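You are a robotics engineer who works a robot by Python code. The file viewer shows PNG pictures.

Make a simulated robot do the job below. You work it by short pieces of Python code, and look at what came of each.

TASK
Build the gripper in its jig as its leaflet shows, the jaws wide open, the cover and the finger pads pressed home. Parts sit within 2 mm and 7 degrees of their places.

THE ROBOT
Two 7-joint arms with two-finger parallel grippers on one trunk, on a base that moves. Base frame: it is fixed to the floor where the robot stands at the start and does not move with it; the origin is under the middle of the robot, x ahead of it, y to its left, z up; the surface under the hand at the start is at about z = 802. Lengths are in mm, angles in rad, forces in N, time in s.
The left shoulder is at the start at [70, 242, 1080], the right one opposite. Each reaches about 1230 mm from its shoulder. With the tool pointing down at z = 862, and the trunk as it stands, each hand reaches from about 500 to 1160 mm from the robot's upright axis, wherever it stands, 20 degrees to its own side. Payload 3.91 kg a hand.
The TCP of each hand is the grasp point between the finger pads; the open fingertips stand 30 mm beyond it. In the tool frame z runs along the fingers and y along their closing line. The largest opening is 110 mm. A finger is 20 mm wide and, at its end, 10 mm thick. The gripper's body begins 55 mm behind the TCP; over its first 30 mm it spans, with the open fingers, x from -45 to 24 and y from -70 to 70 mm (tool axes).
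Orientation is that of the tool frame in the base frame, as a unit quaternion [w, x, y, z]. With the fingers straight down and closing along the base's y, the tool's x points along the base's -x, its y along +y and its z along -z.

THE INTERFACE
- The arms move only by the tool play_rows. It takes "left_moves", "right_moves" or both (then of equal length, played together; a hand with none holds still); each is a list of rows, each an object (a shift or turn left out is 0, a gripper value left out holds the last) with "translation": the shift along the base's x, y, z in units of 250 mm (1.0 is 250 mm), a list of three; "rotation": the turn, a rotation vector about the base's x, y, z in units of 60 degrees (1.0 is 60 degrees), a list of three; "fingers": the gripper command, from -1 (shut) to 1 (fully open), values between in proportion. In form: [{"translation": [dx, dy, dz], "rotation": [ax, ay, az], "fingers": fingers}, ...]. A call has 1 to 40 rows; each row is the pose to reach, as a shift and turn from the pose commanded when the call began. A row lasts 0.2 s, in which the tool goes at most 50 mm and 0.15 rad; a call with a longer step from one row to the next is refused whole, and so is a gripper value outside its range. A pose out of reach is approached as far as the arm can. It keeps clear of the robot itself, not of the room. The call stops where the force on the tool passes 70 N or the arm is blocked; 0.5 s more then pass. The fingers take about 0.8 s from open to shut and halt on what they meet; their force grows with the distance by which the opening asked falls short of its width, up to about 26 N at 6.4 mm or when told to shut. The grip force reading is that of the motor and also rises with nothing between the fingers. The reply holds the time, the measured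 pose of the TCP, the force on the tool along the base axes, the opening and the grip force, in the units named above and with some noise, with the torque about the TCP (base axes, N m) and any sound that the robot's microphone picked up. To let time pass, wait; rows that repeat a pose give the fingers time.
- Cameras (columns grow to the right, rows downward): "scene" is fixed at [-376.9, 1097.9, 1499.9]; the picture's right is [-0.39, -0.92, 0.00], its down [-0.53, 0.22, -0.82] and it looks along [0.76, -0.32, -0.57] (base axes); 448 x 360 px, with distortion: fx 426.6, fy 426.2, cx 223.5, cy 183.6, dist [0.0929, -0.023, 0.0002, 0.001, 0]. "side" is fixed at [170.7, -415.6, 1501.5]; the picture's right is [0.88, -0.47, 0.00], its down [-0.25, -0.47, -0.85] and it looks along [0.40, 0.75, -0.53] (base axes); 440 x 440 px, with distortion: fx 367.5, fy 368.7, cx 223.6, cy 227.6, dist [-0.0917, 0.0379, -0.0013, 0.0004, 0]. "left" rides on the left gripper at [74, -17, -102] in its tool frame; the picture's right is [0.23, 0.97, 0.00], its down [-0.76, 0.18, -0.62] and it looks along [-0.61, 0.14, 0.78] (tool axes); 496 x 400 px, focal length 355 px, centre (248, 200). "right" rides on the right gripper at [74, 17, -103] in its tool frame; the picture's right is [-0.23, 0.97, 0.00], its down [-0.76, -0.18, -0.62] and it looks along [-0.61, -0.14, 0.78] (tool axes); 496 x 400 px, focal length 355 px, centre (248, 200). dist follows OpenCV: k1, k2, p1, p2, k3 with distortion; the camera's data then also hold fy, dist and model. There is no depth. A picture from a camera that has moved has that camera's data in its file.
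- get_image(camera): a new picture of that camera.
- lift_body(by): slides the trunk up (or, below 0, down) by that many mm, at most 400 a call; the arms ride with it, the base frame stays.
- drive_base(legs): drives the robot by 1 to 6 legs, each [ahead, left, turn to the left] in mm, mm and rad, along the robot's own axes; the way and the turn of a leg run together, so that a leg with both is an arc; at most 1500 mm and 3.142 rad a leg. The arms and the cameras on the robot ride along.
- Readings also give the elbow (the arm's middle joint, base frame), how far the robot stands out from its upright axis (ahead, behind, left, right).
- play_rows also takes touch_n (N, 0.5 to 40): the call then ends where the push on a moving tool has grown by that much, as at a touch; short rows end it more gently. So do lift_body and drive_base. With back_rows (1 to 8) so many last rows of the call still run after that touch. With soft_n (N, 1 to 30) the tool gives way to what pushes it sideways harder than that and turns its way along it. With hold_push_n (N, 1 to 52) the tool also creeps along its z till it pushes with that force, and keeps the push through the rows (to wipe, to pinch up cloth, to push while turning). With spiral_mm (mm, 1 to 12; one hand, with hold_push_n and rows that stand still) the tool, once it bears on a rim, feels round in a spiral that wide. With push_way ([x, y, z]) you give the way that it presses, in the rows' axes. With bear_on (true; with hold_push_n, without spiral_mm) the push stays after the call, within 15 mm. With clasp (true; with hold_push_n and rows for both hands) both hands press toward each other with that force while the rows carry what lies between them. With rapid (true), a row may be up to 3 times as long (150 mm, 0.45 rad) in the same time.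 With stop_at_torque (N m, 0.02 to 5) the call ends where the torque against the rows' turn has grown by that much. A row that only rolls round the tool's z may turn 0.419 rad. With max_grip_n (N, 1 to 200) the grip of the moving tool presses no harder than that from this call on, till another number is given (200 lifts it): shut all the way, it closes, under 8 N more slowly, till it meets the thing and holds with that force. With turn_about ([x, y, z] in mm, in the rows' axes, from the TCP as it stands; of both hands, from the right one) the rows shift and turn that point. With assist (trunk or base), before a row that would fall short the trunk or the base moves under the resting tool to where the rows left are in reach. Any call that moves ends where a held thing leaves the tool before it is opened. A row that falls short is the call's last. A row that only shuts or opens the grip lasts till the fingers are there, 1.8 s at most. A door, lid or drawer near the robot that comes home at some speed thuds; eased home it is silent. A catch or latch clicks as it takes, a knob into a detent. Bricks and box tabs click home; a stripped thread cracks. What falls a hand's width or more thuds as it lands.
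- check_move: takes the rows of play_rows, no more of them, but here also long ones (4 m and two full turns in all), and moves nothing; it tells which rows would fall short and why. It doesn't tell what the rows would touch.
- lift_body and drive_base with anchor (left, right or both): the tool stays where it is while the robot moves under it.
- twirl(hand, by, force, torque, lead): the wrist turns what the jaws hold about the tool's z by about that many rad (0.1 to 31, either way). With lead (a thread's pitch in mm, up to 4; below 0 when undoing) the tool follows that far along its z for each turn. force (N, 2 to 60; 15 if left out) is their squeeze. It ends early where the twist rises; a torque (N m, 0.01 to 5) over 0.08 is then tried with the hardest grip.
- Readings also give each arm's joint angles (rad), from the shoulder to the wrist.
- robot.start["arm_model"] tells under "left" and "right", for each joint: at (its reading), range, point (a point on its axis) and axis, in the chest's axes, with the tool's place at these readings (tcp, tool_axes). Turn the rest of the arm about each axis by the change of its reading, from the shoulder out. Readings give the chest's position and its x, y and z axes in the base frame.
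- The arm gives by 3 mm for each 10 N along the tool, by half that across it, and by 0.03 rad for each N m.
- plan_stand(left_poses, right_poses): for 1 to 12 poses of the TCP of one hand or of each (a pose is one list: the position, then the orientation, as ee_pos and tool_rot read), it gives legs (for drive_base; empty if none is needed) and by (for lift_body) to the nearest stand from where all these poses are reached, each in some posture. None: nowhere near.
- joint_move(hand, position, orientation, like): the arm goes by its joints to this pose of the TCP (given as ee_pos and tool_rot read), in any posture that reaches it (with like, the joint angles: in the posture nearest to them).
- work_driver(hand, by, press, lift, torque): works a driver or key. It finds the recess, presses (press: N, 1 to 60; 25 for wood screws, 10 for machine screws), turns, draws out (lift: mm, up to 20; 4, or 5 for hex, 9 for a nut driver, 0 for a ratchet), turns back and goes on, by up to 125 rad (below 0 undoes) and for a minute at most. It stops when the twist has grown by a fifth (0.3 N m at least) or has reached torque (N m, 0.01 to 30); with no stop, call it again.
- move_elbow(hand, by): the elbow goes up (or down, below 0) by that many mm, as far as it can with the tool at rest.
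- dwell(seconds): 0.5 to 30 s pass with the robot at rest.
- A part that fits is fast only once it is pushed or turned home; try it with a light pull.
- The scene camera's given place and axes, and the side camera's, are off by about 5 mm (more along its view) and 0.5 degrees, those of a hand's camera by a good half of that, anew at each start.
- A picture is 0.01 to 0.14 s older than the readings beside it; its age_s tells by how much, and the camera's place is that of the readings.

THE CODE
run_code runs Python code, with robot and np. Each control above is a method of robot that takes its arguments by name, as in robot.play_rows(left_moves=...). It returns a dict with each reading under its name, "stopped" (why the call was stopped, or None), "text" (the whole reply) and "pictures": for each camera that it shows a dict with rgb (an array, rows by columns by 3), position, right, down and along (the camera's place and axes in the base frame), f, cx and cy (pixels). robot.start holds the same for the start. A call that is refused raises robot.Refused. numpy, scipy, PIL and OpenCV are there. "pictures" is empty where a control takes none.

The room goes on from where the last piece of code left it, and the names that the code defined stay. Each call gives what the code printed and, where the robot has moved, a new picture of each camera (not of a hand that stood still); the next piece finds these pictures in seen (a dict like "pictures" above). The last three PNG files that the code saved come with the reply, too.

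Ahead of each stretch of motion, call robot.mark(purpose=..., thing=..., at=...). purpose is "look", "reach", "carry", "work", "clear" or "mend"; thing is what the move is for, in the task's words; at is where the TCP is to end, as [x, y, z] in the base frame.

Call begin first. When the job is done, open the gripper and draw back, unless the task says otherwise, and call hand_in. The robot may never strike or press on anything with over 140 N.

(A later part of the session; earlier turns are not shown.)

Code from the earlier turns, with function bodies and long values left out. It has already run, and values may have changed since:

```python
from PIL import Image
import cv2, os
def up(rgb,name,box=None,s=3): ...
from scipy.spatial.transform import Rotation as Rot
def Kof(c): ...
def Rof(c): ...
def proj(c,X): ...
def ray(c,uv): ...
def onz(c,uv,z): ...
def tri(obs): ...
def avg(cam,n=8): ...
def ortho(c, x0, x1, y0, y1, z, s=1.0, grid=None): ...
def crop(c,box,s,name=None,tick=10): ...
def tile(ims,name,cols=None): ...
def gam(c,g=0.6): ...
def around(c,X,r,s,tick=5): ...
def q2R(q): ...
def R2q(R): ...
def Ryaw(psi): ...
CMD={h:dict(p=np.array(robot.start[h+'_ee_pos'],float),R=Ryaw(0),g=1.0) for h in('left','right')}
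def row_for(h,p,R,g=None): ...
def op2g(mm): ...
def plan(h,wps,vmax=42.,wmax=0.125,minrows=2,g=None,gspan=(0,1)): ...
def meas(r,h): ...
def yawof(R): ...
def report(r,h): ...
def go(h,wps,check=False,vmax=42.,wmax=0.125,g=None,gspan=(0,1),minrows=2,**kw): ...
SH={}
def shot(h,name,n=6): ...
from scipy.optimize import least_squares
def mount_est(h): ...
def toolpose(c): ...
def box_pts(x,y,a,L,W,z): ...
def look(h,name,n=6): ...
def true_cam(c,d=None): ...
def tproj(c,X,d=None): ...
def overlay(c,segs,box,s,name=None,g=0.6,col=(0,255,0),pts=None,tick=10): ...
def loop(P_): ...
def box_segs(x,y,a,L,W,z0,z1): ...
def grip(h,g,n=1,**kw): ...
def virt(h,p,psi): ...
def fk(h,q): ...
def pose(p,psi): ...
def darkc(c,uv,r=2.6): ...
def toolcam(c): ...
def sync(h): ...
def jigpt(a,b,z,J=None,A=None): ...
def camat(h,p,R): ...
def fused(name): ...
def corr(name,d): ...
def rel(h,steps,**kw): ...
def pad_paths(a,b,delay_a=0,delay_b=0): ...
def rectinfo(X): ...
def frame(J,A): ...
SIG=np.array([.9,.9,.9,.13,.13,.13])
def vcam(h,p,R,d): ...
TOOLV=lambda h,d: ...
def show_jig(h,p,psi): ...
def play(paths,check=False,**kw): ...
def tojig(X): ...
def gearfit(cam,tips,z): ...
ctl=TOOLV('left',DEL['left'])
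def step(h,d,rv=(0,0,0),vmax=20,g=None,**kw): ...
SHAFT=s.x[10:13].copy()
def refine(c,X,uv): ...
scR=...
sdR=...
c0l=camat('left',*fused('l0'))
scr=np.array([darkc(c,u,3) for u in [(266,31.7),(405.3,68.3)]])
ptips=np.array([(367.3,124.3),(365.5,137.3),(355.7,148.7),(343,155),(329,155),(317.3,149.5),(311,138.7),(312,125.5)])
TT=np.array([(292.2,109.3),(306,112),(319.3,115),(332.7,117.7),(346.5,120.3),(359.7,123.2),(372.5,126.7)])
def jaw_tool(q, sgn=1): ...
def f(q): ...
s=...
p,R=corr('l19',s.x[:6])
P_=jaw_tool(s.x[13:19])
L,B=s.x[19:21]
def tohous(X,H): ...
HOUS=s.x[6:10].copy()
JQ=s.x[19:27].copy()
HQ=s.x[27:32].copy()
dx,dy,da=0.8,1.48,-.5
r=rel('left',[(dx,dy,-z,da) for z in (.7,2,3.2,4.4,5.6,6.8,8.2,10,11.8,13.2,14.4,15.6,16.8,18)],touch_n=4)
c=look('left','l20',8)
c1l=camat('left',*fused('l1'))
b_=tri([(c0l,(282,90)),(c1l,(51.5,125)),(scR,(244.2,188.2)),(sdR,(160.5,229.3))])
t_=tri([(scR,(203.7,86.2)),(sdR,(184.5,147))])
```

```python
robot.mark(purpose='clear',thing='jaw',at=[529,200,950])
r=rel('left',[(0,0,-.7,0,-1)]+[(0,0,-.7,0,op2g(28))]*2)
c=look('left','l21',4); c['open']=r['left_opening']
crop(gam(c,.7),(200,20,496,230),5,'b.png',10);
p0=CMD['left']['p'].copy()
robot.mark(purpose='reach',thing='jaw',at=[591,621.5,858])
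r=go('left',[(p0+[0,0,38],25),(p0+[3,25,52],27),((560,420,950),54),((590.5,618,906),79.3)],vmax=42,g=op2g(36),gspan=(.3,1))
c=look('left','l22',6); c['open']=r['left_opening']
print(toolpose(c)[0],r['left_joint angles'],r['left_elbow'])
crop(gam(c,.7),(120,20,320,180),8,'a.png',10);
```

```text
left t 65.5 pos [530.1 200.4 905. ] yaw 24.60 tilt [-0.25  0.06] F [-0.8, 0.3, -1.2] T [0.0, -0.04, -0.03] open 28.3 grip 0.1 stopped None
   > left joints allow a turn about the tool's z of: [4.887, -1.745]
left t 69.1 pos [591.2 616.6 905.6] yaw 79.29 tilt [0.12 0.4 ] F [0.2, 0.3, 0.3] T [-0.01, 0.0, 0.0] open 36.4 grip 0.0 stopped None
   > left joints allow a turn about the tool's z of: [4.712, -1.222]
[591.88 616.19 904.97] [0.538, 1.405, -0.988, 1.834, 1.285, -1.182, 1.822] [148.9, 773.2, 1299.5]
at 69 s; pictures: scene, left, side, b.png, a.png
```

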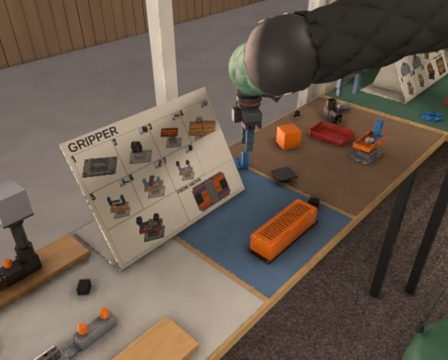

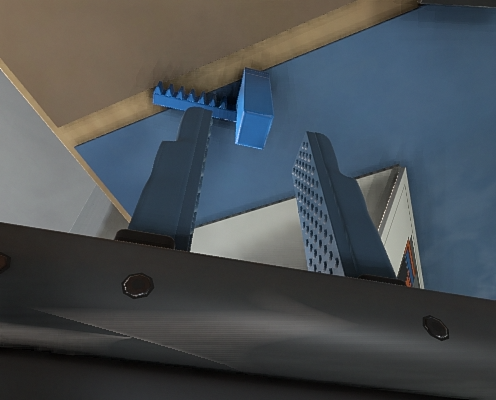

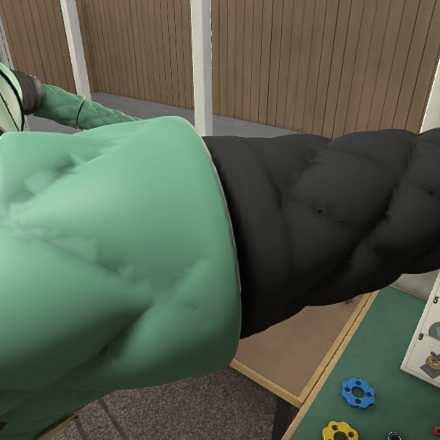

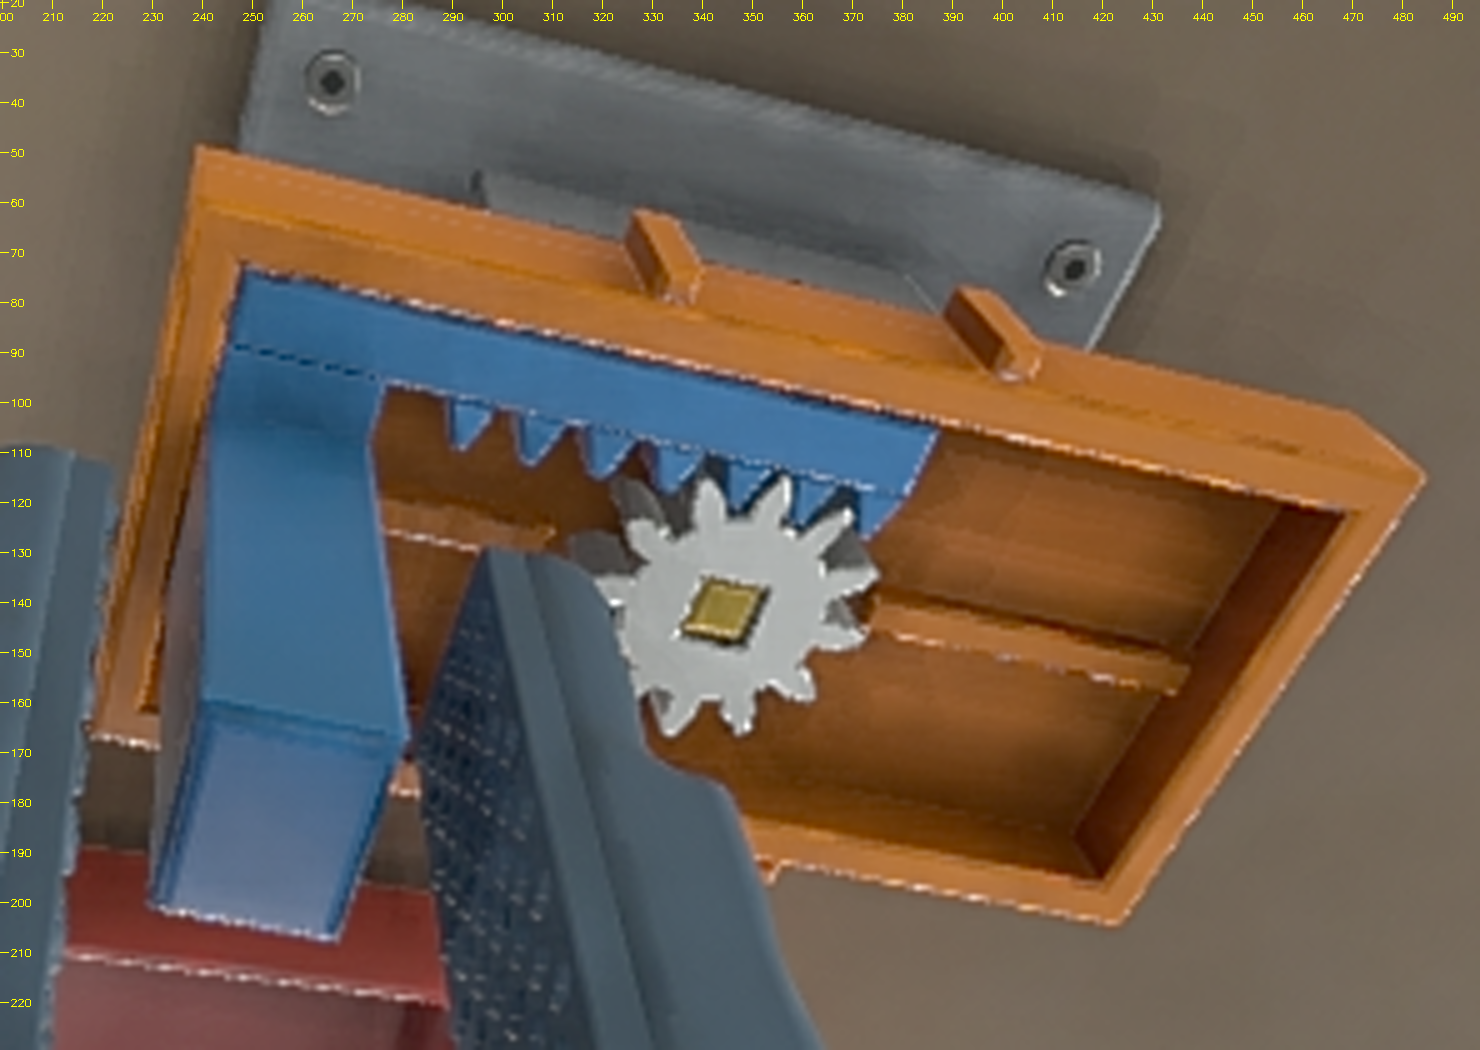

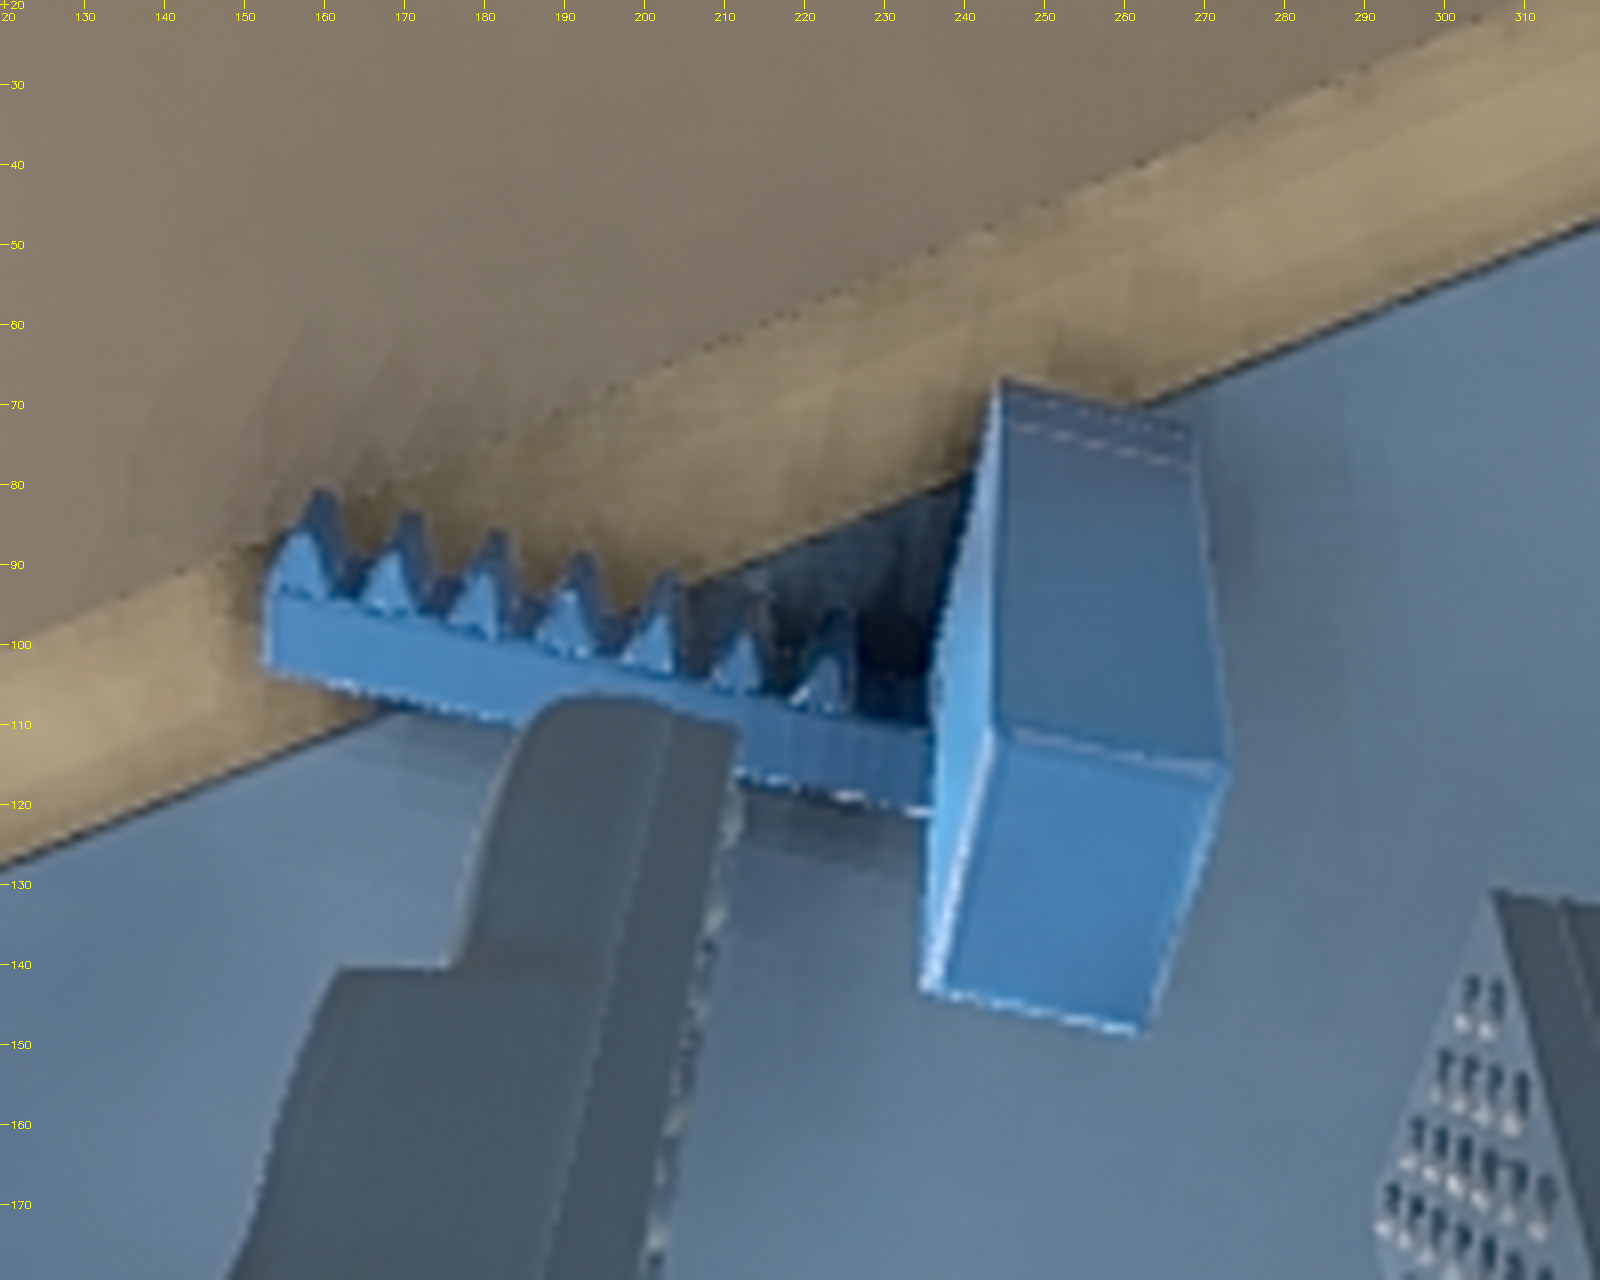

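```python
cc=camat('left',*fused('l22'))
L,B,Bi,h,w,Hh,s0,bt=JQ; t=14
TT=np.array([(157,86),(168,88.7),(179.3,91),(190.5,93.5),(201.5,96),(212.5,98.3),(223.5,101)])[::-1]
def f(q):
    jp=frame(q[:2],q[2]); z0=q[3]
    P_=lambda s_,b,z: jp(s_-t/2,b,z0+z)
    X=[P_(t,-w,0),P_(0,-w,0),P_(t,-w,Hh),P_(0,-w,Hh),P_(0,w,Hh),P_(t,w,Hh),P_(L,B,h)]
    uv=[(244.3,66.7),(268.3,72.3),(243.3,110.5),(273.3,116),(262.3,149.3),(234.3,143.5),(152,103.3)]
    return np.r_[(proj(cc,X)-uv).ravel()/.4,(proj(cc,[P_(s0+k*2*np.pi,bt,h-.7) for k in range(7)])-TT).ravel()/.4,(z0-802.5)/1.]
s=least_squares(f,[591,621,-10,802]); print(s.x); print(s.fun)
off=CMD['left']['p']-fused('l22')[0]; print(off)
assert np.abs(s.fun).max()<4 and np.linalg.norm(s.x[:2]-[591,621.5])<5
tgt=np.r_[s.x[:2],s.x[3]+55]+off; psi=s.x[2]+90
r=go('left',[(tgt+[0,-.7,30],psi),(tgt,psi)],vmax=20,g=op2g(28))
c=look('left','l23',4); c['open']=r['left_opening']
print(toolpose(c)[0])
crop(gam(c,.7),(110,60,330,230),7,'a.png',10);
```

```text
[591.74 621.25 -10.74 802.98]
[ 0.21  0.65  0.43  1.2  -2.07 -3.12 -0.56  0.3   1.21  1.68 -0.56  1.13  1.23  1.67 -0.41 -0.58  0.02  0.05  0.21 -0.38  0.16 -0.36  0.37 -0.39  0.59 -0.98
 -0.19 -0.63  0.48]
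[-1.04  1.61  0.72]
left t 70.2 pos [591.2 622.5 858.5] yaw 79.29 tilt [-0.23  0.1 ] F [-0.1, 0.1, -0.2] T [0.02, -0.02, -0.01] open 28.2 grip 0.0 stopped None
   > left joints allow a turn about the tool's z of: [4.712, -1.222]
[592.17 621.39 857.63]
at 70 s; pictures: scene, left, side, a.png
```

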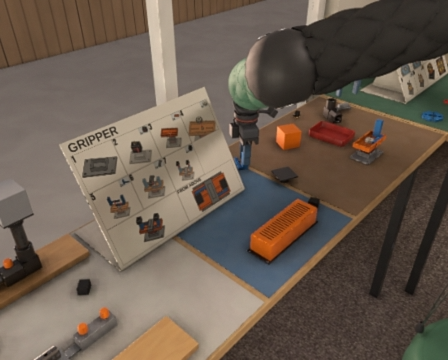

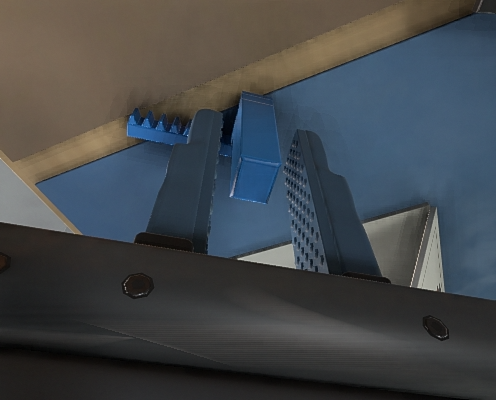

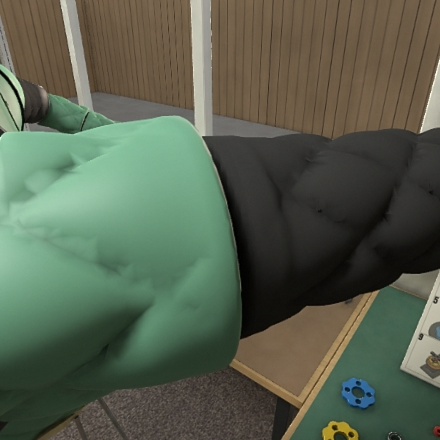

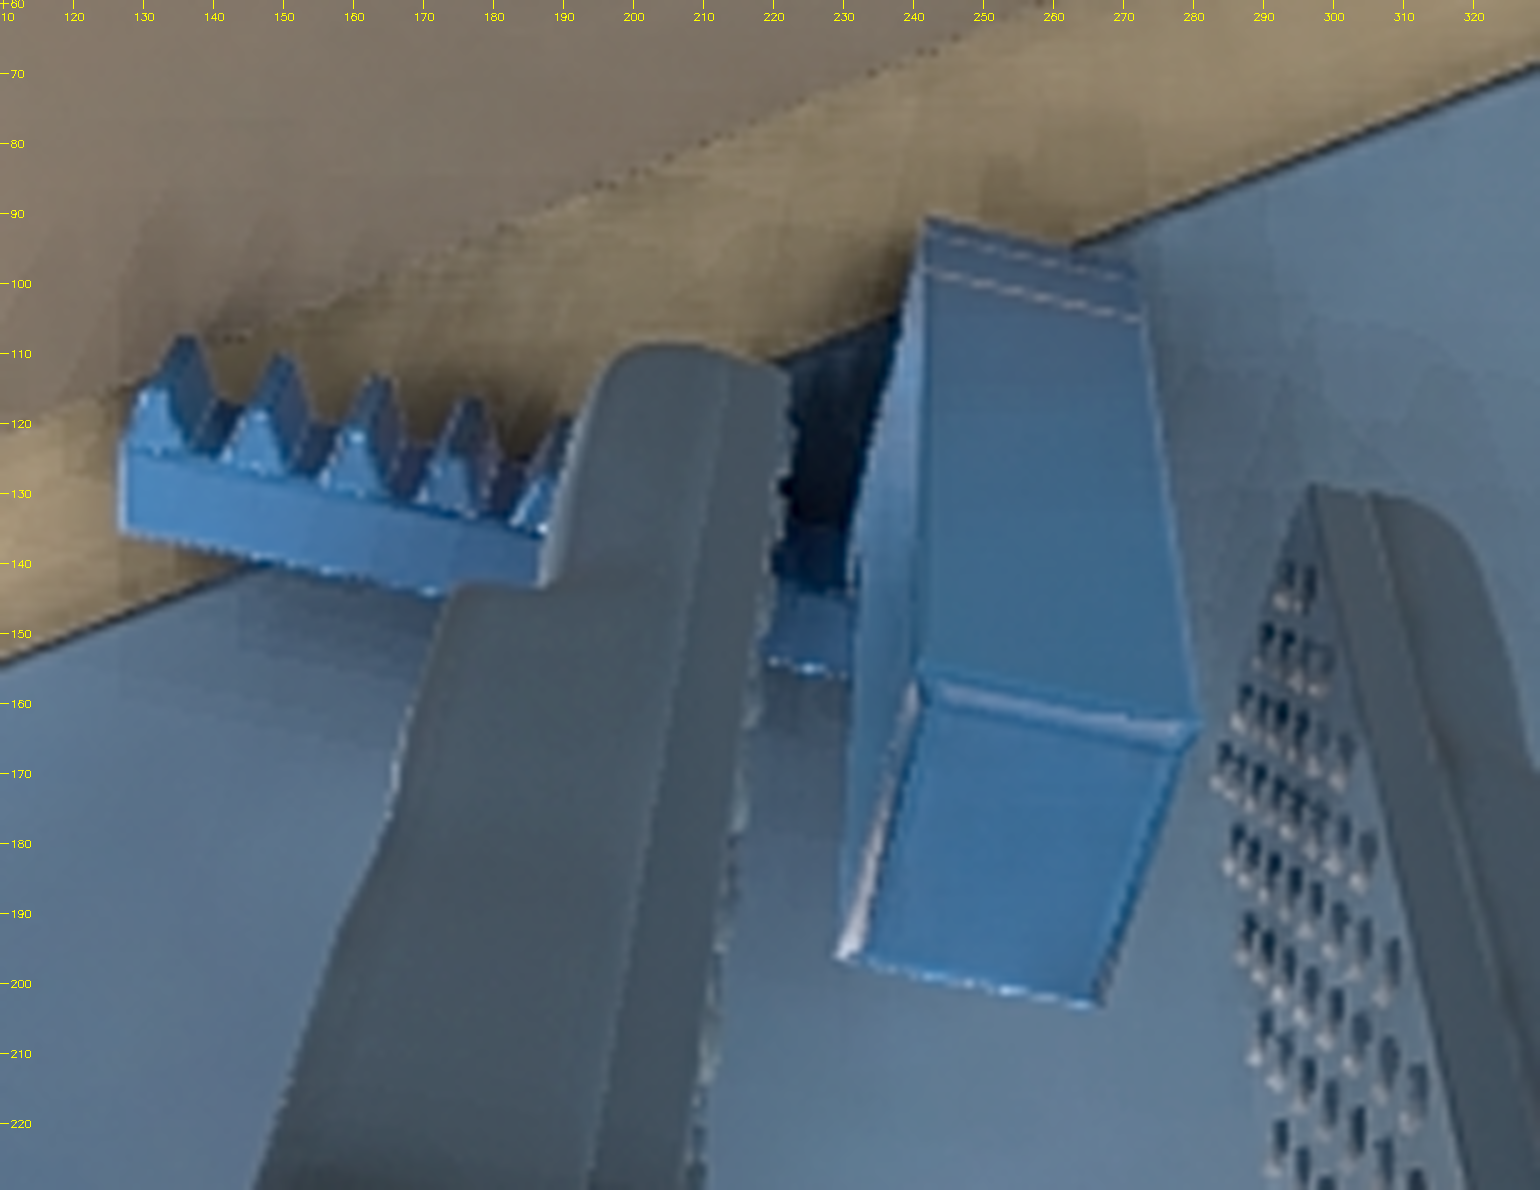

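```python
r=rel('left',[(0,0,0,0,-1)])
assert 11<r['left_opening']<16
hp=frame(HOUS[:2],HOUS[2]); tgt=hp(43.0,0.8,921); print(tgt)
robot.mark(purpose='carry',thing='jaw',at=[round(tgt[0],1),round(tgt[1],1),905])
r=go('left',[((590,616,892),78),((545,450,938),52),(tgt+[1,5,14],26),(tgt,24.6)],vmax=40)
c=look('left','l24',8); c['open']=r['left_opening']
print(toolpose(c)[0],r['left_joint angles'],r['left_elbow'])
crop(gam(c,.7),(0,0,310,210),5,'a.png',10);
crop(gam(c,.7),(105,55,245,165),11,'b.png',5);
```

```text
left t 70.8 pos [591.9 621.8 860.2] yaw 79.29 tilt [-0.12  0.5 ] F [0.5, 0.0, -0.2] T [-0.01, -0.01, -0.01] open 13.2 grip 26.1 stopped None
   > left joints allow a turn about the tool's z of: [4.712, -1.222]
[491.57 275.16 921.  ]
left t 73.7 pos [491.3 275.2 921.3] yaw 24.60 tilt [0.11 0.02] F [0.3, 0.0, -1.6] T [0.0, 0.01, 0.02] open 13.2 grip 26.3 stopped None
   > left joints allow a turn about the tool's z of: [4.712, -1.92]
[492.76 274.3  919.61] [0.607, 1.093, -1.143, 2.297, 0.955, -1.503, 1.56] [245.4, 704.4, 1170.7]
at 74 s; pictures: scene, left, side, a.png, b.png
```

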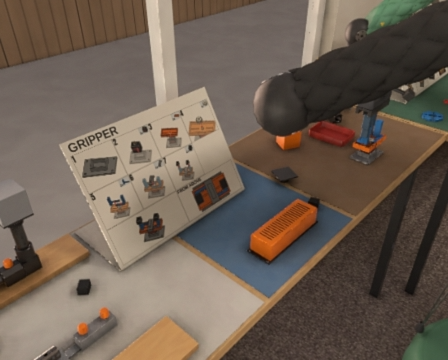

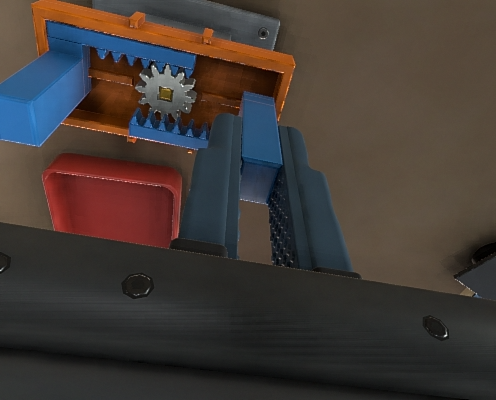

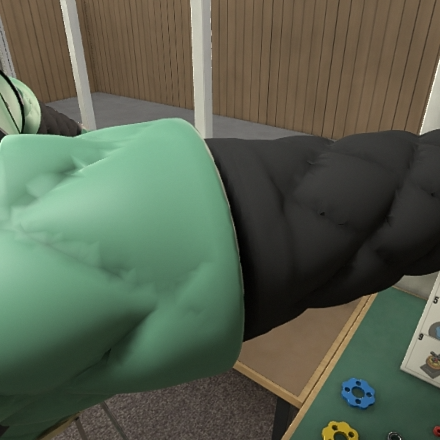

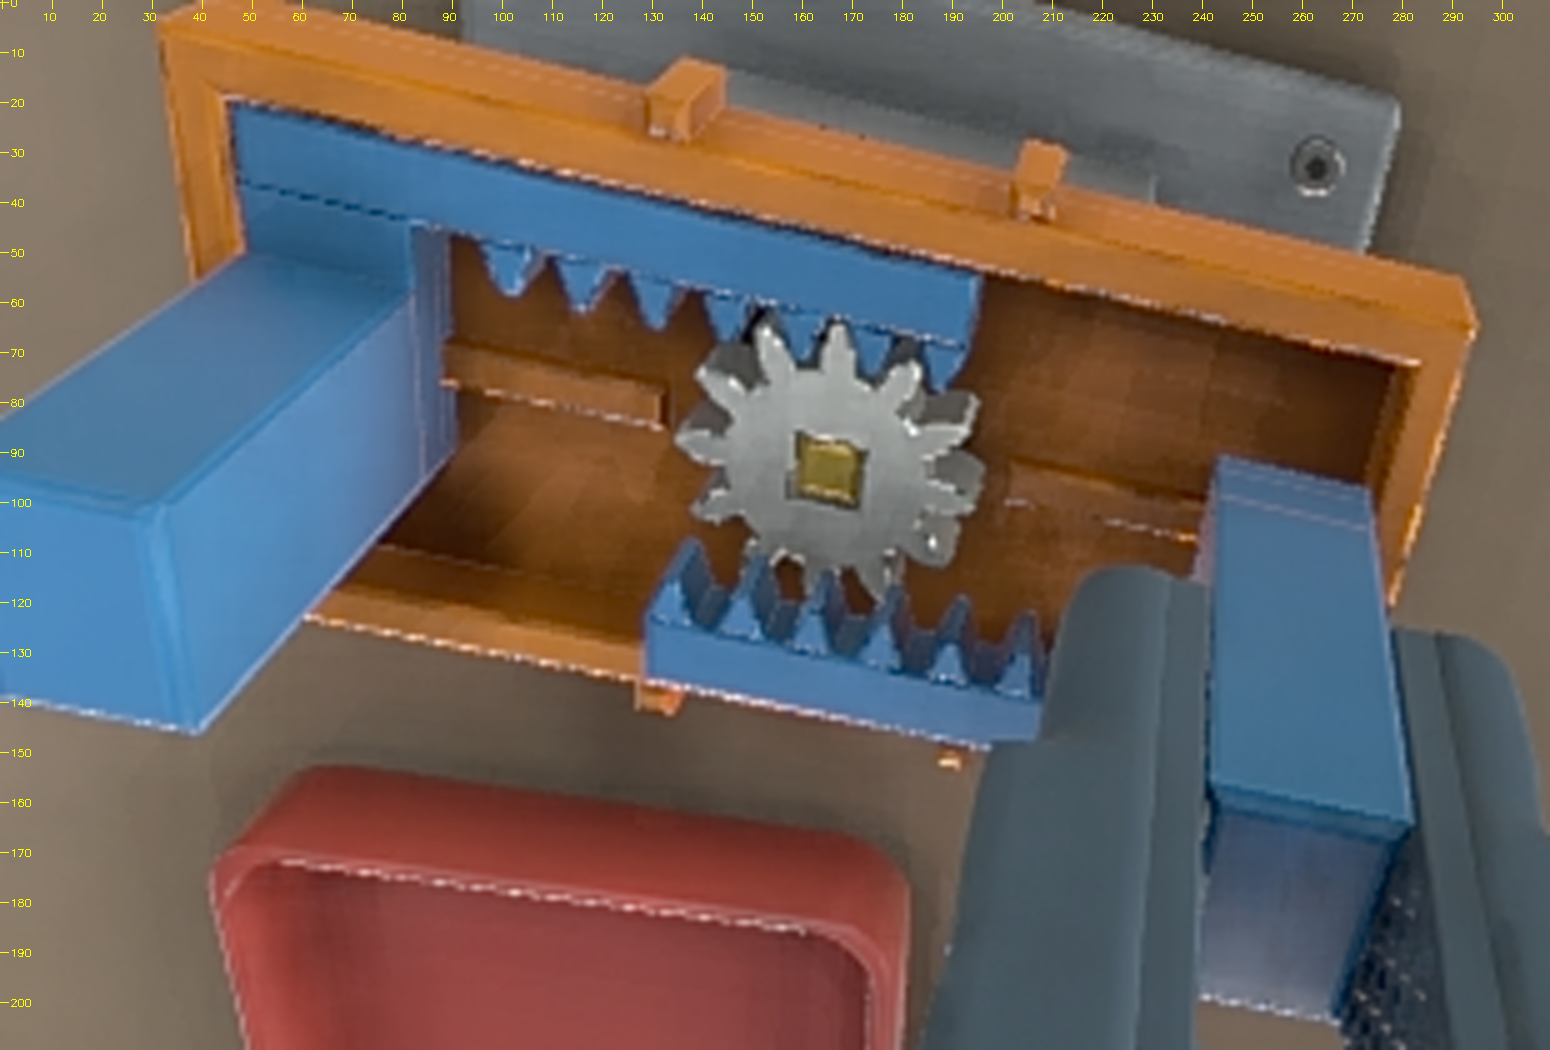

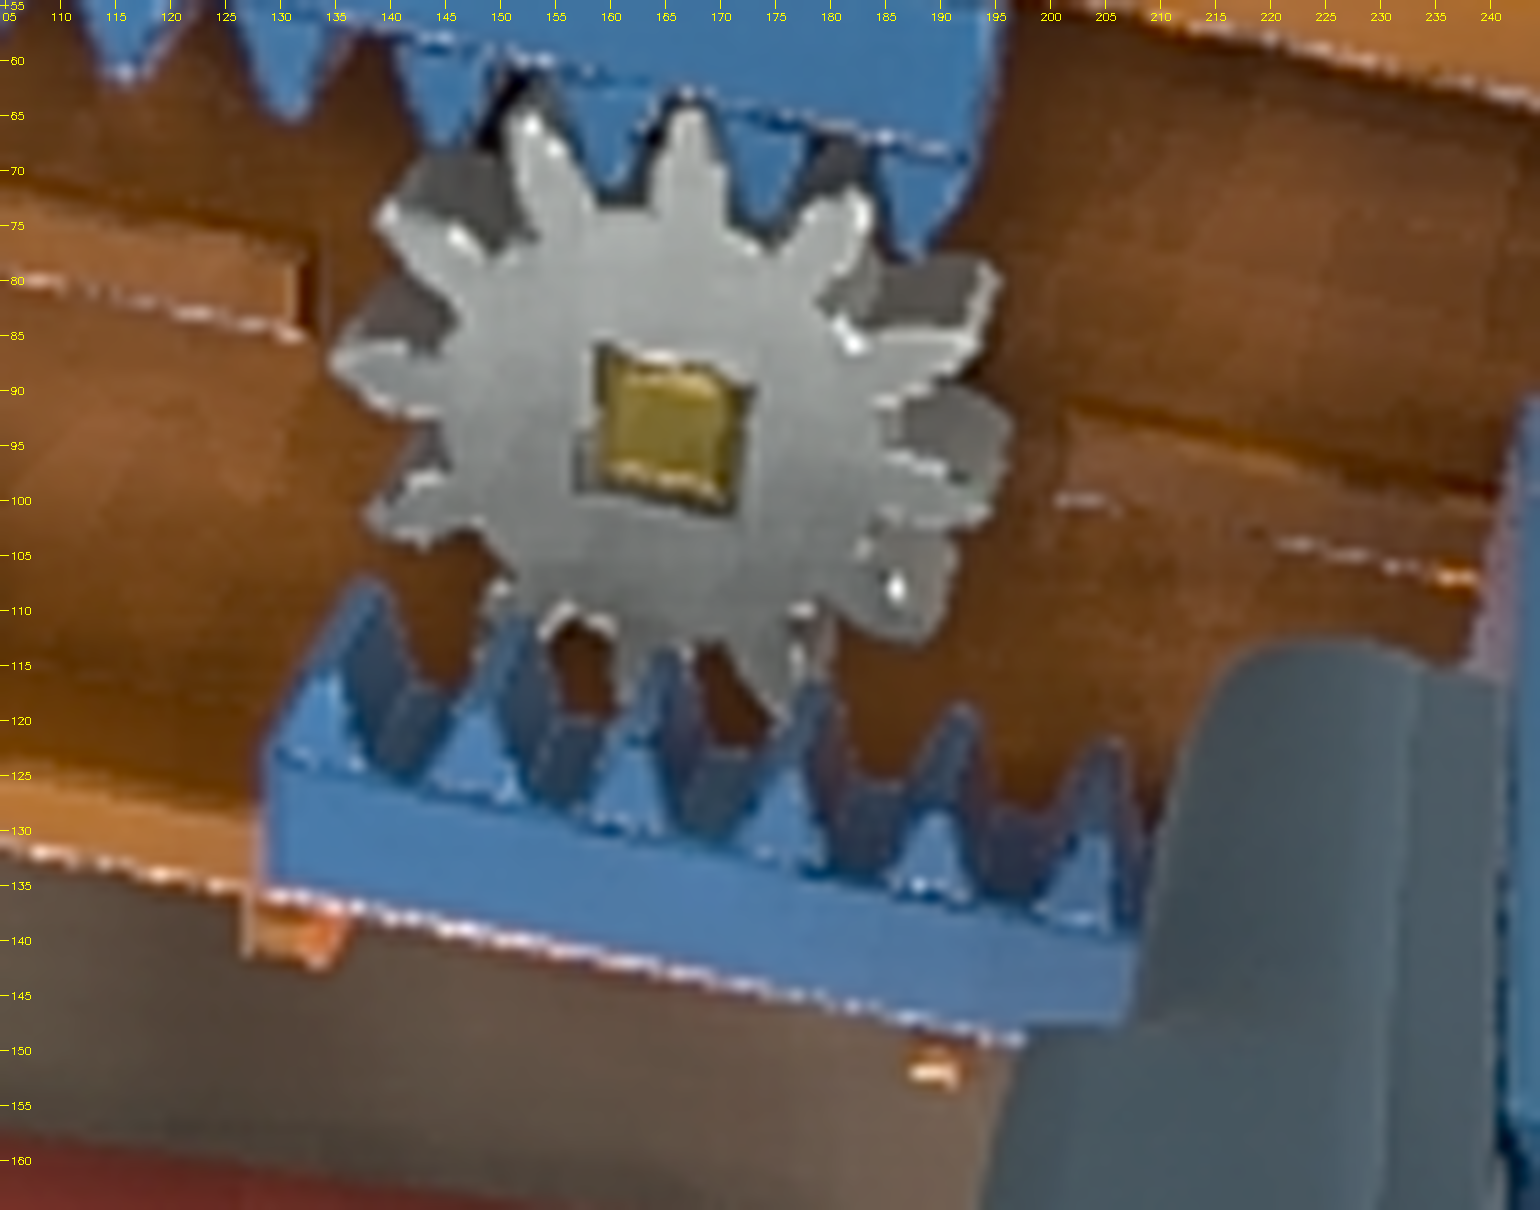

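```python
c=SH['l24']
scr=darkc(c,(262.7,33),3)
ptips=np.array([(194.3,101),(193.5,85),(182.7,71.7),(167.3,64),(152,64.5),(138.7,74),(134.3,87.5),(137.7,102)])
TT=np.array([(134,116),(148,118.7),(162,121.5),(175.7,124.3),(189.7,127.5),(203.5,130)])
TB=np.array([(138.3,107),(151.5,110),(165.3,113.3),(178.5,115.7),(192,118.3),(205.3,121.5)])
TA=np.array([(102,59),(116,62.3),(130.7,65.7),(145,68.7),(160,72),(174,75),(187.7,78.3)])
def f(q):
    d=q[:6]; H=q[6:8]; ha=q[8]; zr=q[9]; S=q[10:12]; pa=q[12]; P_=jaw_tool(q[13:19],-1); L,B,Bi,h,w,Hh,s0,bt=q[19:27]; oL,iL,iW,dep,hh=q[27:32]; aA,bA,yA=q[32:35]
    cc=camat('left',*corr('l24',d)); hp=frame(H,ha); t=14
    X=[P_(t,-w,0),P_(0,-w,0),P_(t,-w,Hh),P_(0,-w,Hh),P_(0,w,Hh),P_(L,B,h)]
    uv=[(243,90.3),(273.3,97.3),(241.5,155),(282,163.3),(267.3,204),(128.3,136.3)]
    ang=np.radians(pa+ha+30*np.arange(8)); HH=np.r_[H,ha,zr]
    res=[(proj(ctl,X)-uv).ravel()/.5,(proj(ctl,[P_(s0+k*2*np.pi,bt,h-.7) for k in range(6,0,-1)])-TT).ravel()/.45,
     (proj(ctl,[P_(s0+k*2*np.pi,bt,q[35]) for k in range(6,0,-1)])-TB).ravel()/.45,
     (proj(cc,[hp(oL,26,zr-.7),hp(-oL,26,zr-.7),hp(oL,26,zr-hh)])-[(294.7,65),(31.3,5.3),(292,55)]).ravel()/.6,
     (proj(cc,[hp(-iL,iW,zr-.7),hp(iL,iW,zr-.7)])-[(45,19.3),(283,72)]).ravel()/.6,
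     (tohous(onz(cc,[(61,123.5),(126,135.5)],zr-.5),HH)[:,1]+26)/.25,
     (proj(cc,[jigpt(42.52,24.27,807.3)])-scr).ravel()/.25,
     (proj(cc,np.c_[S[0]+13.9*np.cos(ang),S[1]+13.9*np.sin(ang),np.full(8,zr-dep+8.6)])-ptips).ravel()/.5,
     (proj(cc,[hp(aA+s0+k*2*np.pi,bA+bt+np.radians(yA)*(s0+k*2*np.pi),zr-dep+h-.7) for k in range(7)])-TA).ravel()/.45,
     d/SIG,(S-H)/.3,[(zr-860)/.7,(dep-9.5)/.25,(oL-55)/.3,(iL-50.25)/.3,(iW-21.25)/.2,(hh-14.2)/.5,q[14]/.2,(q[15]-55.6)/1,q[16]/.2,q[17]/.3,q[18]/.3,(q[35]-.3)/.4,(aA+50)/.5,bA/.4,yA/.5],
     (q[19:27]-JQ)/[.3,.25,.3,.4,.15,.6,.2,.25]]
    return np.concatenate(res)
s=least_squares(f,np.r_[np.zeros(6),HOUS,SHAFT[:2],0,0,0,55,0,0,0,JQ,HQ,-50,0,0,0]); print(s.x); print(s.fun)
p,R=corr('l24',s.x[:6]); P_=jaw_tool(s.x[13:19],-1); L,B=s.x[19:21]
print(p,yawof(R))
print('jaw back corner, tip, post centre, gap\n',tohous([p+R@x for x in (P_(0,B,0),P_(L,B,0),P_(7,0,0),P_(s.x[25]+4.5*2*np.pi,12,0))],s.x[6:10]))
print('pinion',tohous(np.r_[s.x[10:12],0],s.x[6:10]),s.x[12],'jaw A',s.x[32:35])
```

```text
[ -1.1   -0.36  -0.93   0.01   0.03  -0.   510.3  237.32 115.59 860.41 510.29 237.14  -0.76   0.63  -0.15  55.63   0.12   0.11   0.02  61.39  20.83  14.4
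   9.28   9.06  54.96  21.95  10.    54.94  50.47  21.42   9.39  14.21 -50.28   0.11  -0.33  -0.06]
[ 0.41  0.28 -0.2   0.06 -0.79  0.   -0.1  -0.01  0.76 -0.05  0.39  0.37 -1.14 -1.24 -0.47 -0.57 -0.15 -0.19  0.48  0.11  0.11 -0.54 -0.16  0.28 -0.22  0.5
  0.89  0.34  0.33 -0.56  0.78  0.47  0.25  0.99 -0.14  0.1   0.39 -0.98  0.41 -1.37  0.14  0.   -0.25  0.13 -1.12  0.72  0.28  0.81  0.07 -0.17  0.66 -1.18
 -1.75  0.82  0.18  0.59  0.47  0.53 -1.29  0.61  1.01 -1.15  0.4  -0.48  0.71  0.31 -0.63  0.46  0.95  0.3   0.62 -0.17  0.83  0.18 -0.85 -0.2  -0.64 -0.
 -0.1  -0.53 -1.22 -0.4  -1.03  0.08  0.21 -0.01 -0.04 -0.6   0.59 -0.44 -0.2   0.75  0.84  0.03 -0.76  0.03  0.62  0.37  0.07 -0.89 -0.55  0.27 -0.67  0.62
 -0.33  0.    1.37  0.55  0.    0.14  0.78]
[490.93 274.39 919.53] 24.640854299385495
jaw back corner, tip, post centre, gap
 [[ 48.3  -18.9    3.45]
 [-13.09 -17.86   3.59]
 [ 41.65   2.04   3.49]
 [ -1.78  -9.23   3.58]]
pinion [[  -0.16    0.09 -860.41]] -0.7586742685655748 jaw A [-50.28   0.11  -0.33]
at 74 s; pictures: none, as the robot has not moved
```

```python
HOUS=s.x[6:10].copy()
dx,dy,da=1.24,2.04,.97
r=rel('left',[(dx,dy,-z,da) for z in (.3,1.4,2.6,3.8,5,6.2,7.6,9.4,11.2,12.6,13.8,15,16.2,17.4)],touch_n=4)
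c=look('left','l25',8); c['open']=r['left_opening']
print(toolpose(c)[0])
crop(gam(c,.7),(0,0,310,210),5,'a.png',10);
crop(gam(c,.7),(105,55,245,165),11,'b.png',5);
```

```text
left t 76.9 pos [492.5 276.8 907.9] yaw 25.43 tilt [0.11 0.03] F [0.0, 0.1, -0.5] T [0.0, 0.0, 0.02] open 13.2 grip 25.8 stopped stopped in row 14 (left hand): the force on the tool changed by as much as was asked; the commanded pose now lies on the row's line, as far along as the tool got
   > left joints allow a turn about the tool's z of: [4.712, -1.92]
   > stopped in row 14 (left hand): the force on the tool changed by as much as was asked; the commanded pose now lies on the row's line, as far along as the tool got
[493.85 276.14 906.19]
at 77 s; pictures: scene, left, side, a.png, b.png
```

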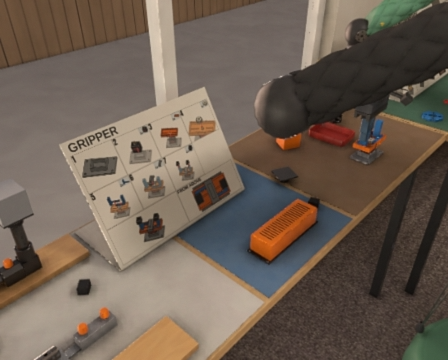

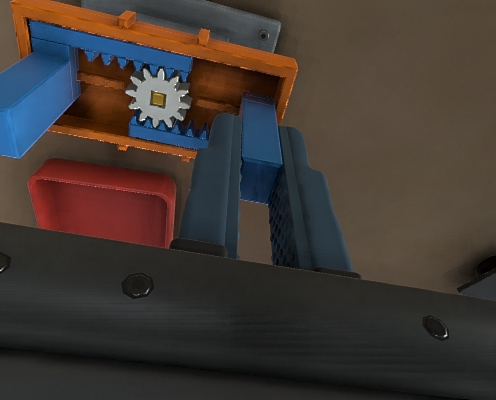

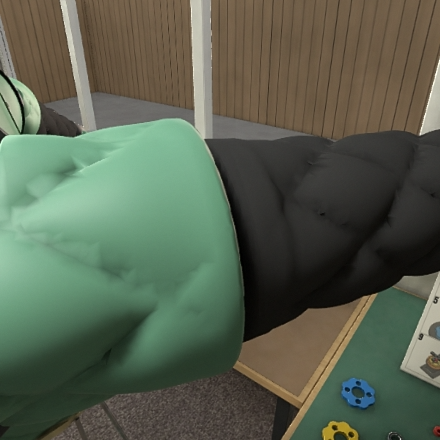

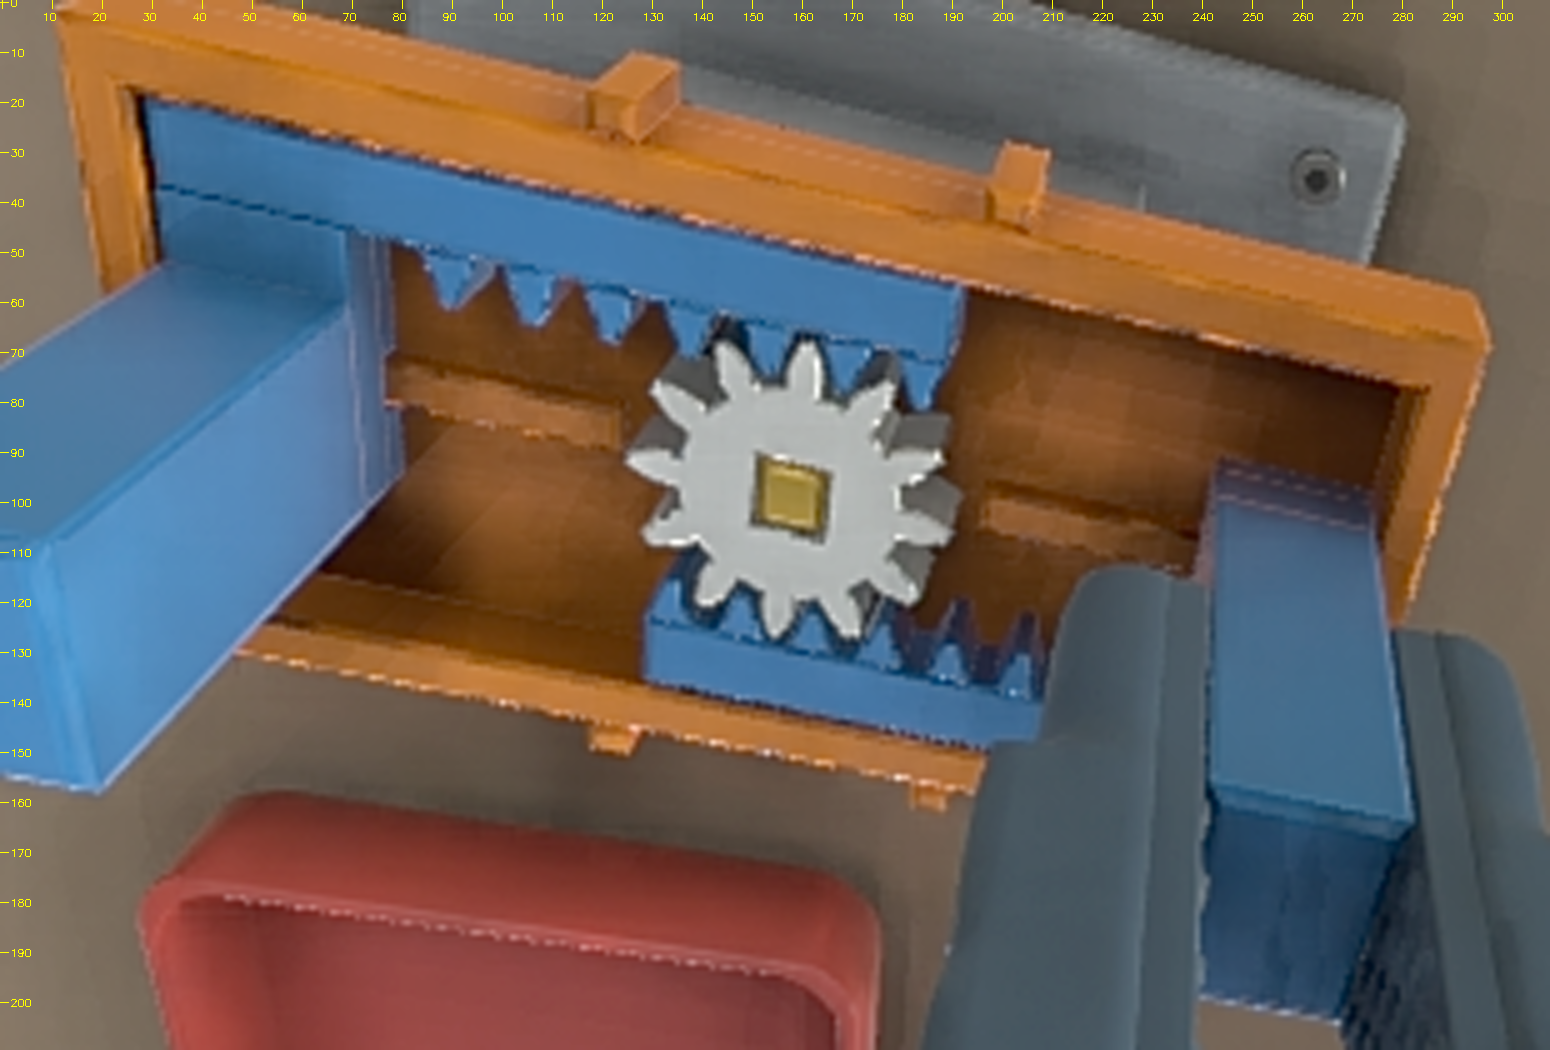

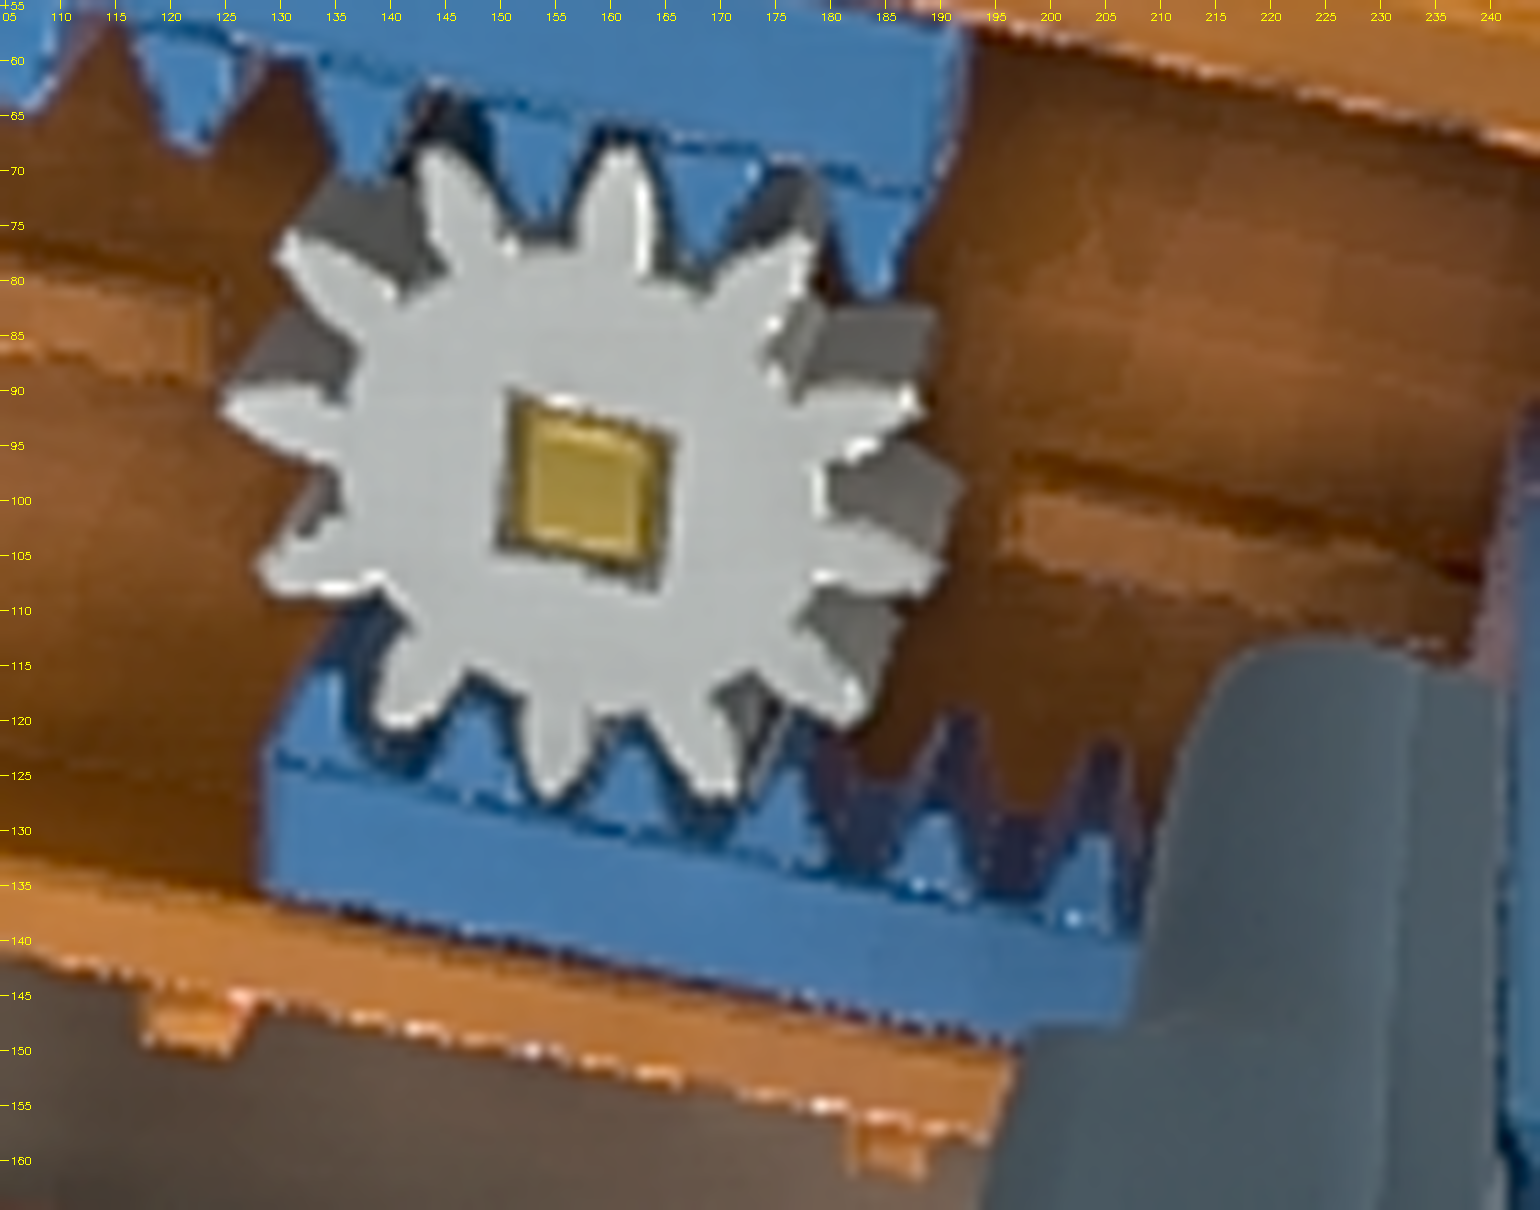

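```python
c=SH['l0']
# housing corners in the leaflet (picture l0)
src=np.float32([[495.5-(213/6),289.5-1035/6],[495.5-937/6,289.5-910/6],[495.5-996/6,289.5-1172/6],[495.5-311/6,289.5-1302/6]])
sc_=10
dst=np.float32([[-55,-26],[55,-26],[55,26],[-55,26]])*sc_+[700,400]
M=cv2.getPerspectiveTransform(src,dst.astype(np.float32))
im=cv2.warpPerspective(gam(c,.7)['rgb'],M,(1400,800),flags=cv2.INTER_CUBIC)
for a in range(-60,61,10): cv2.line(im,(700+a*10,0),(700+a*10,20),(255,255,0),1); cv2.putText(im,str(a),(700+a*10-8,35),0,.45,(255,0,0),1)
for b in range(-30,31,10): cv2.line(im,(0,400+b*10),(20,400+b*10),(255,255,0),1); cv2.putText(im,str(b),(25,404+b*10),0,.45,(255,0,0),1)
Image.fromarray(im).save('a.png')
c=look('right','r9',8); c['open']=58.4
crop(gam(c,.8),(175,60,325,155),10,'b.png',5)
tile([crop(gam(SH['l17'],.4),(270,185,320,255),10,tick=5),crop(gam(SH['l5'],.45),(325,70,375,120),12,tick=5)],'c.png')
c5=camat('left',*fused('l5'))
for z in (820,822,824): print(z,rectinfo(onz(c5,[(338.7,97),(356.7,87.3),(362.5,100.3),(345,110)],z)))
print(onz(c5,[(336,91.3),(353.3,81.7)],802.5),onz(c5,[(338.7,97),(356.7,87.3)],822))
print(rectinfo(onz(sdR,[(129.3,258.3),(133.7,260.3),(137.8,256),(132.8,254)],822)))
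```

```text
820 (array([ 293.36, 1131.63,  820.  ]), [25.03, 20.86, 25.07, 21.6], 70.54, 161.0)
822 (array([ 293.08, 1130.64,  822.  ]), [24.92, 20.77, 24.96, 21.5], 70.54, 161.0)
824 (array([ 292.79, 1129.66,  824.  ]), [24.81, 20.68, 24.85, 21.41], 70.54, 161.0)
[[ 301.2  1116.56  802.5 ]
 [ 277.72 1124.82  802.5 ]] [[ 301.28 1116.45  822.  ]
 [ 277.83 1124.91  822.  ]]
(array([351.08, 531.7 , 822.  ]), [18.93, 23.97, 20.91, 23.66], 44.23, -59.39)
at 77 s; pictures: a.png, b.png, c.png
```

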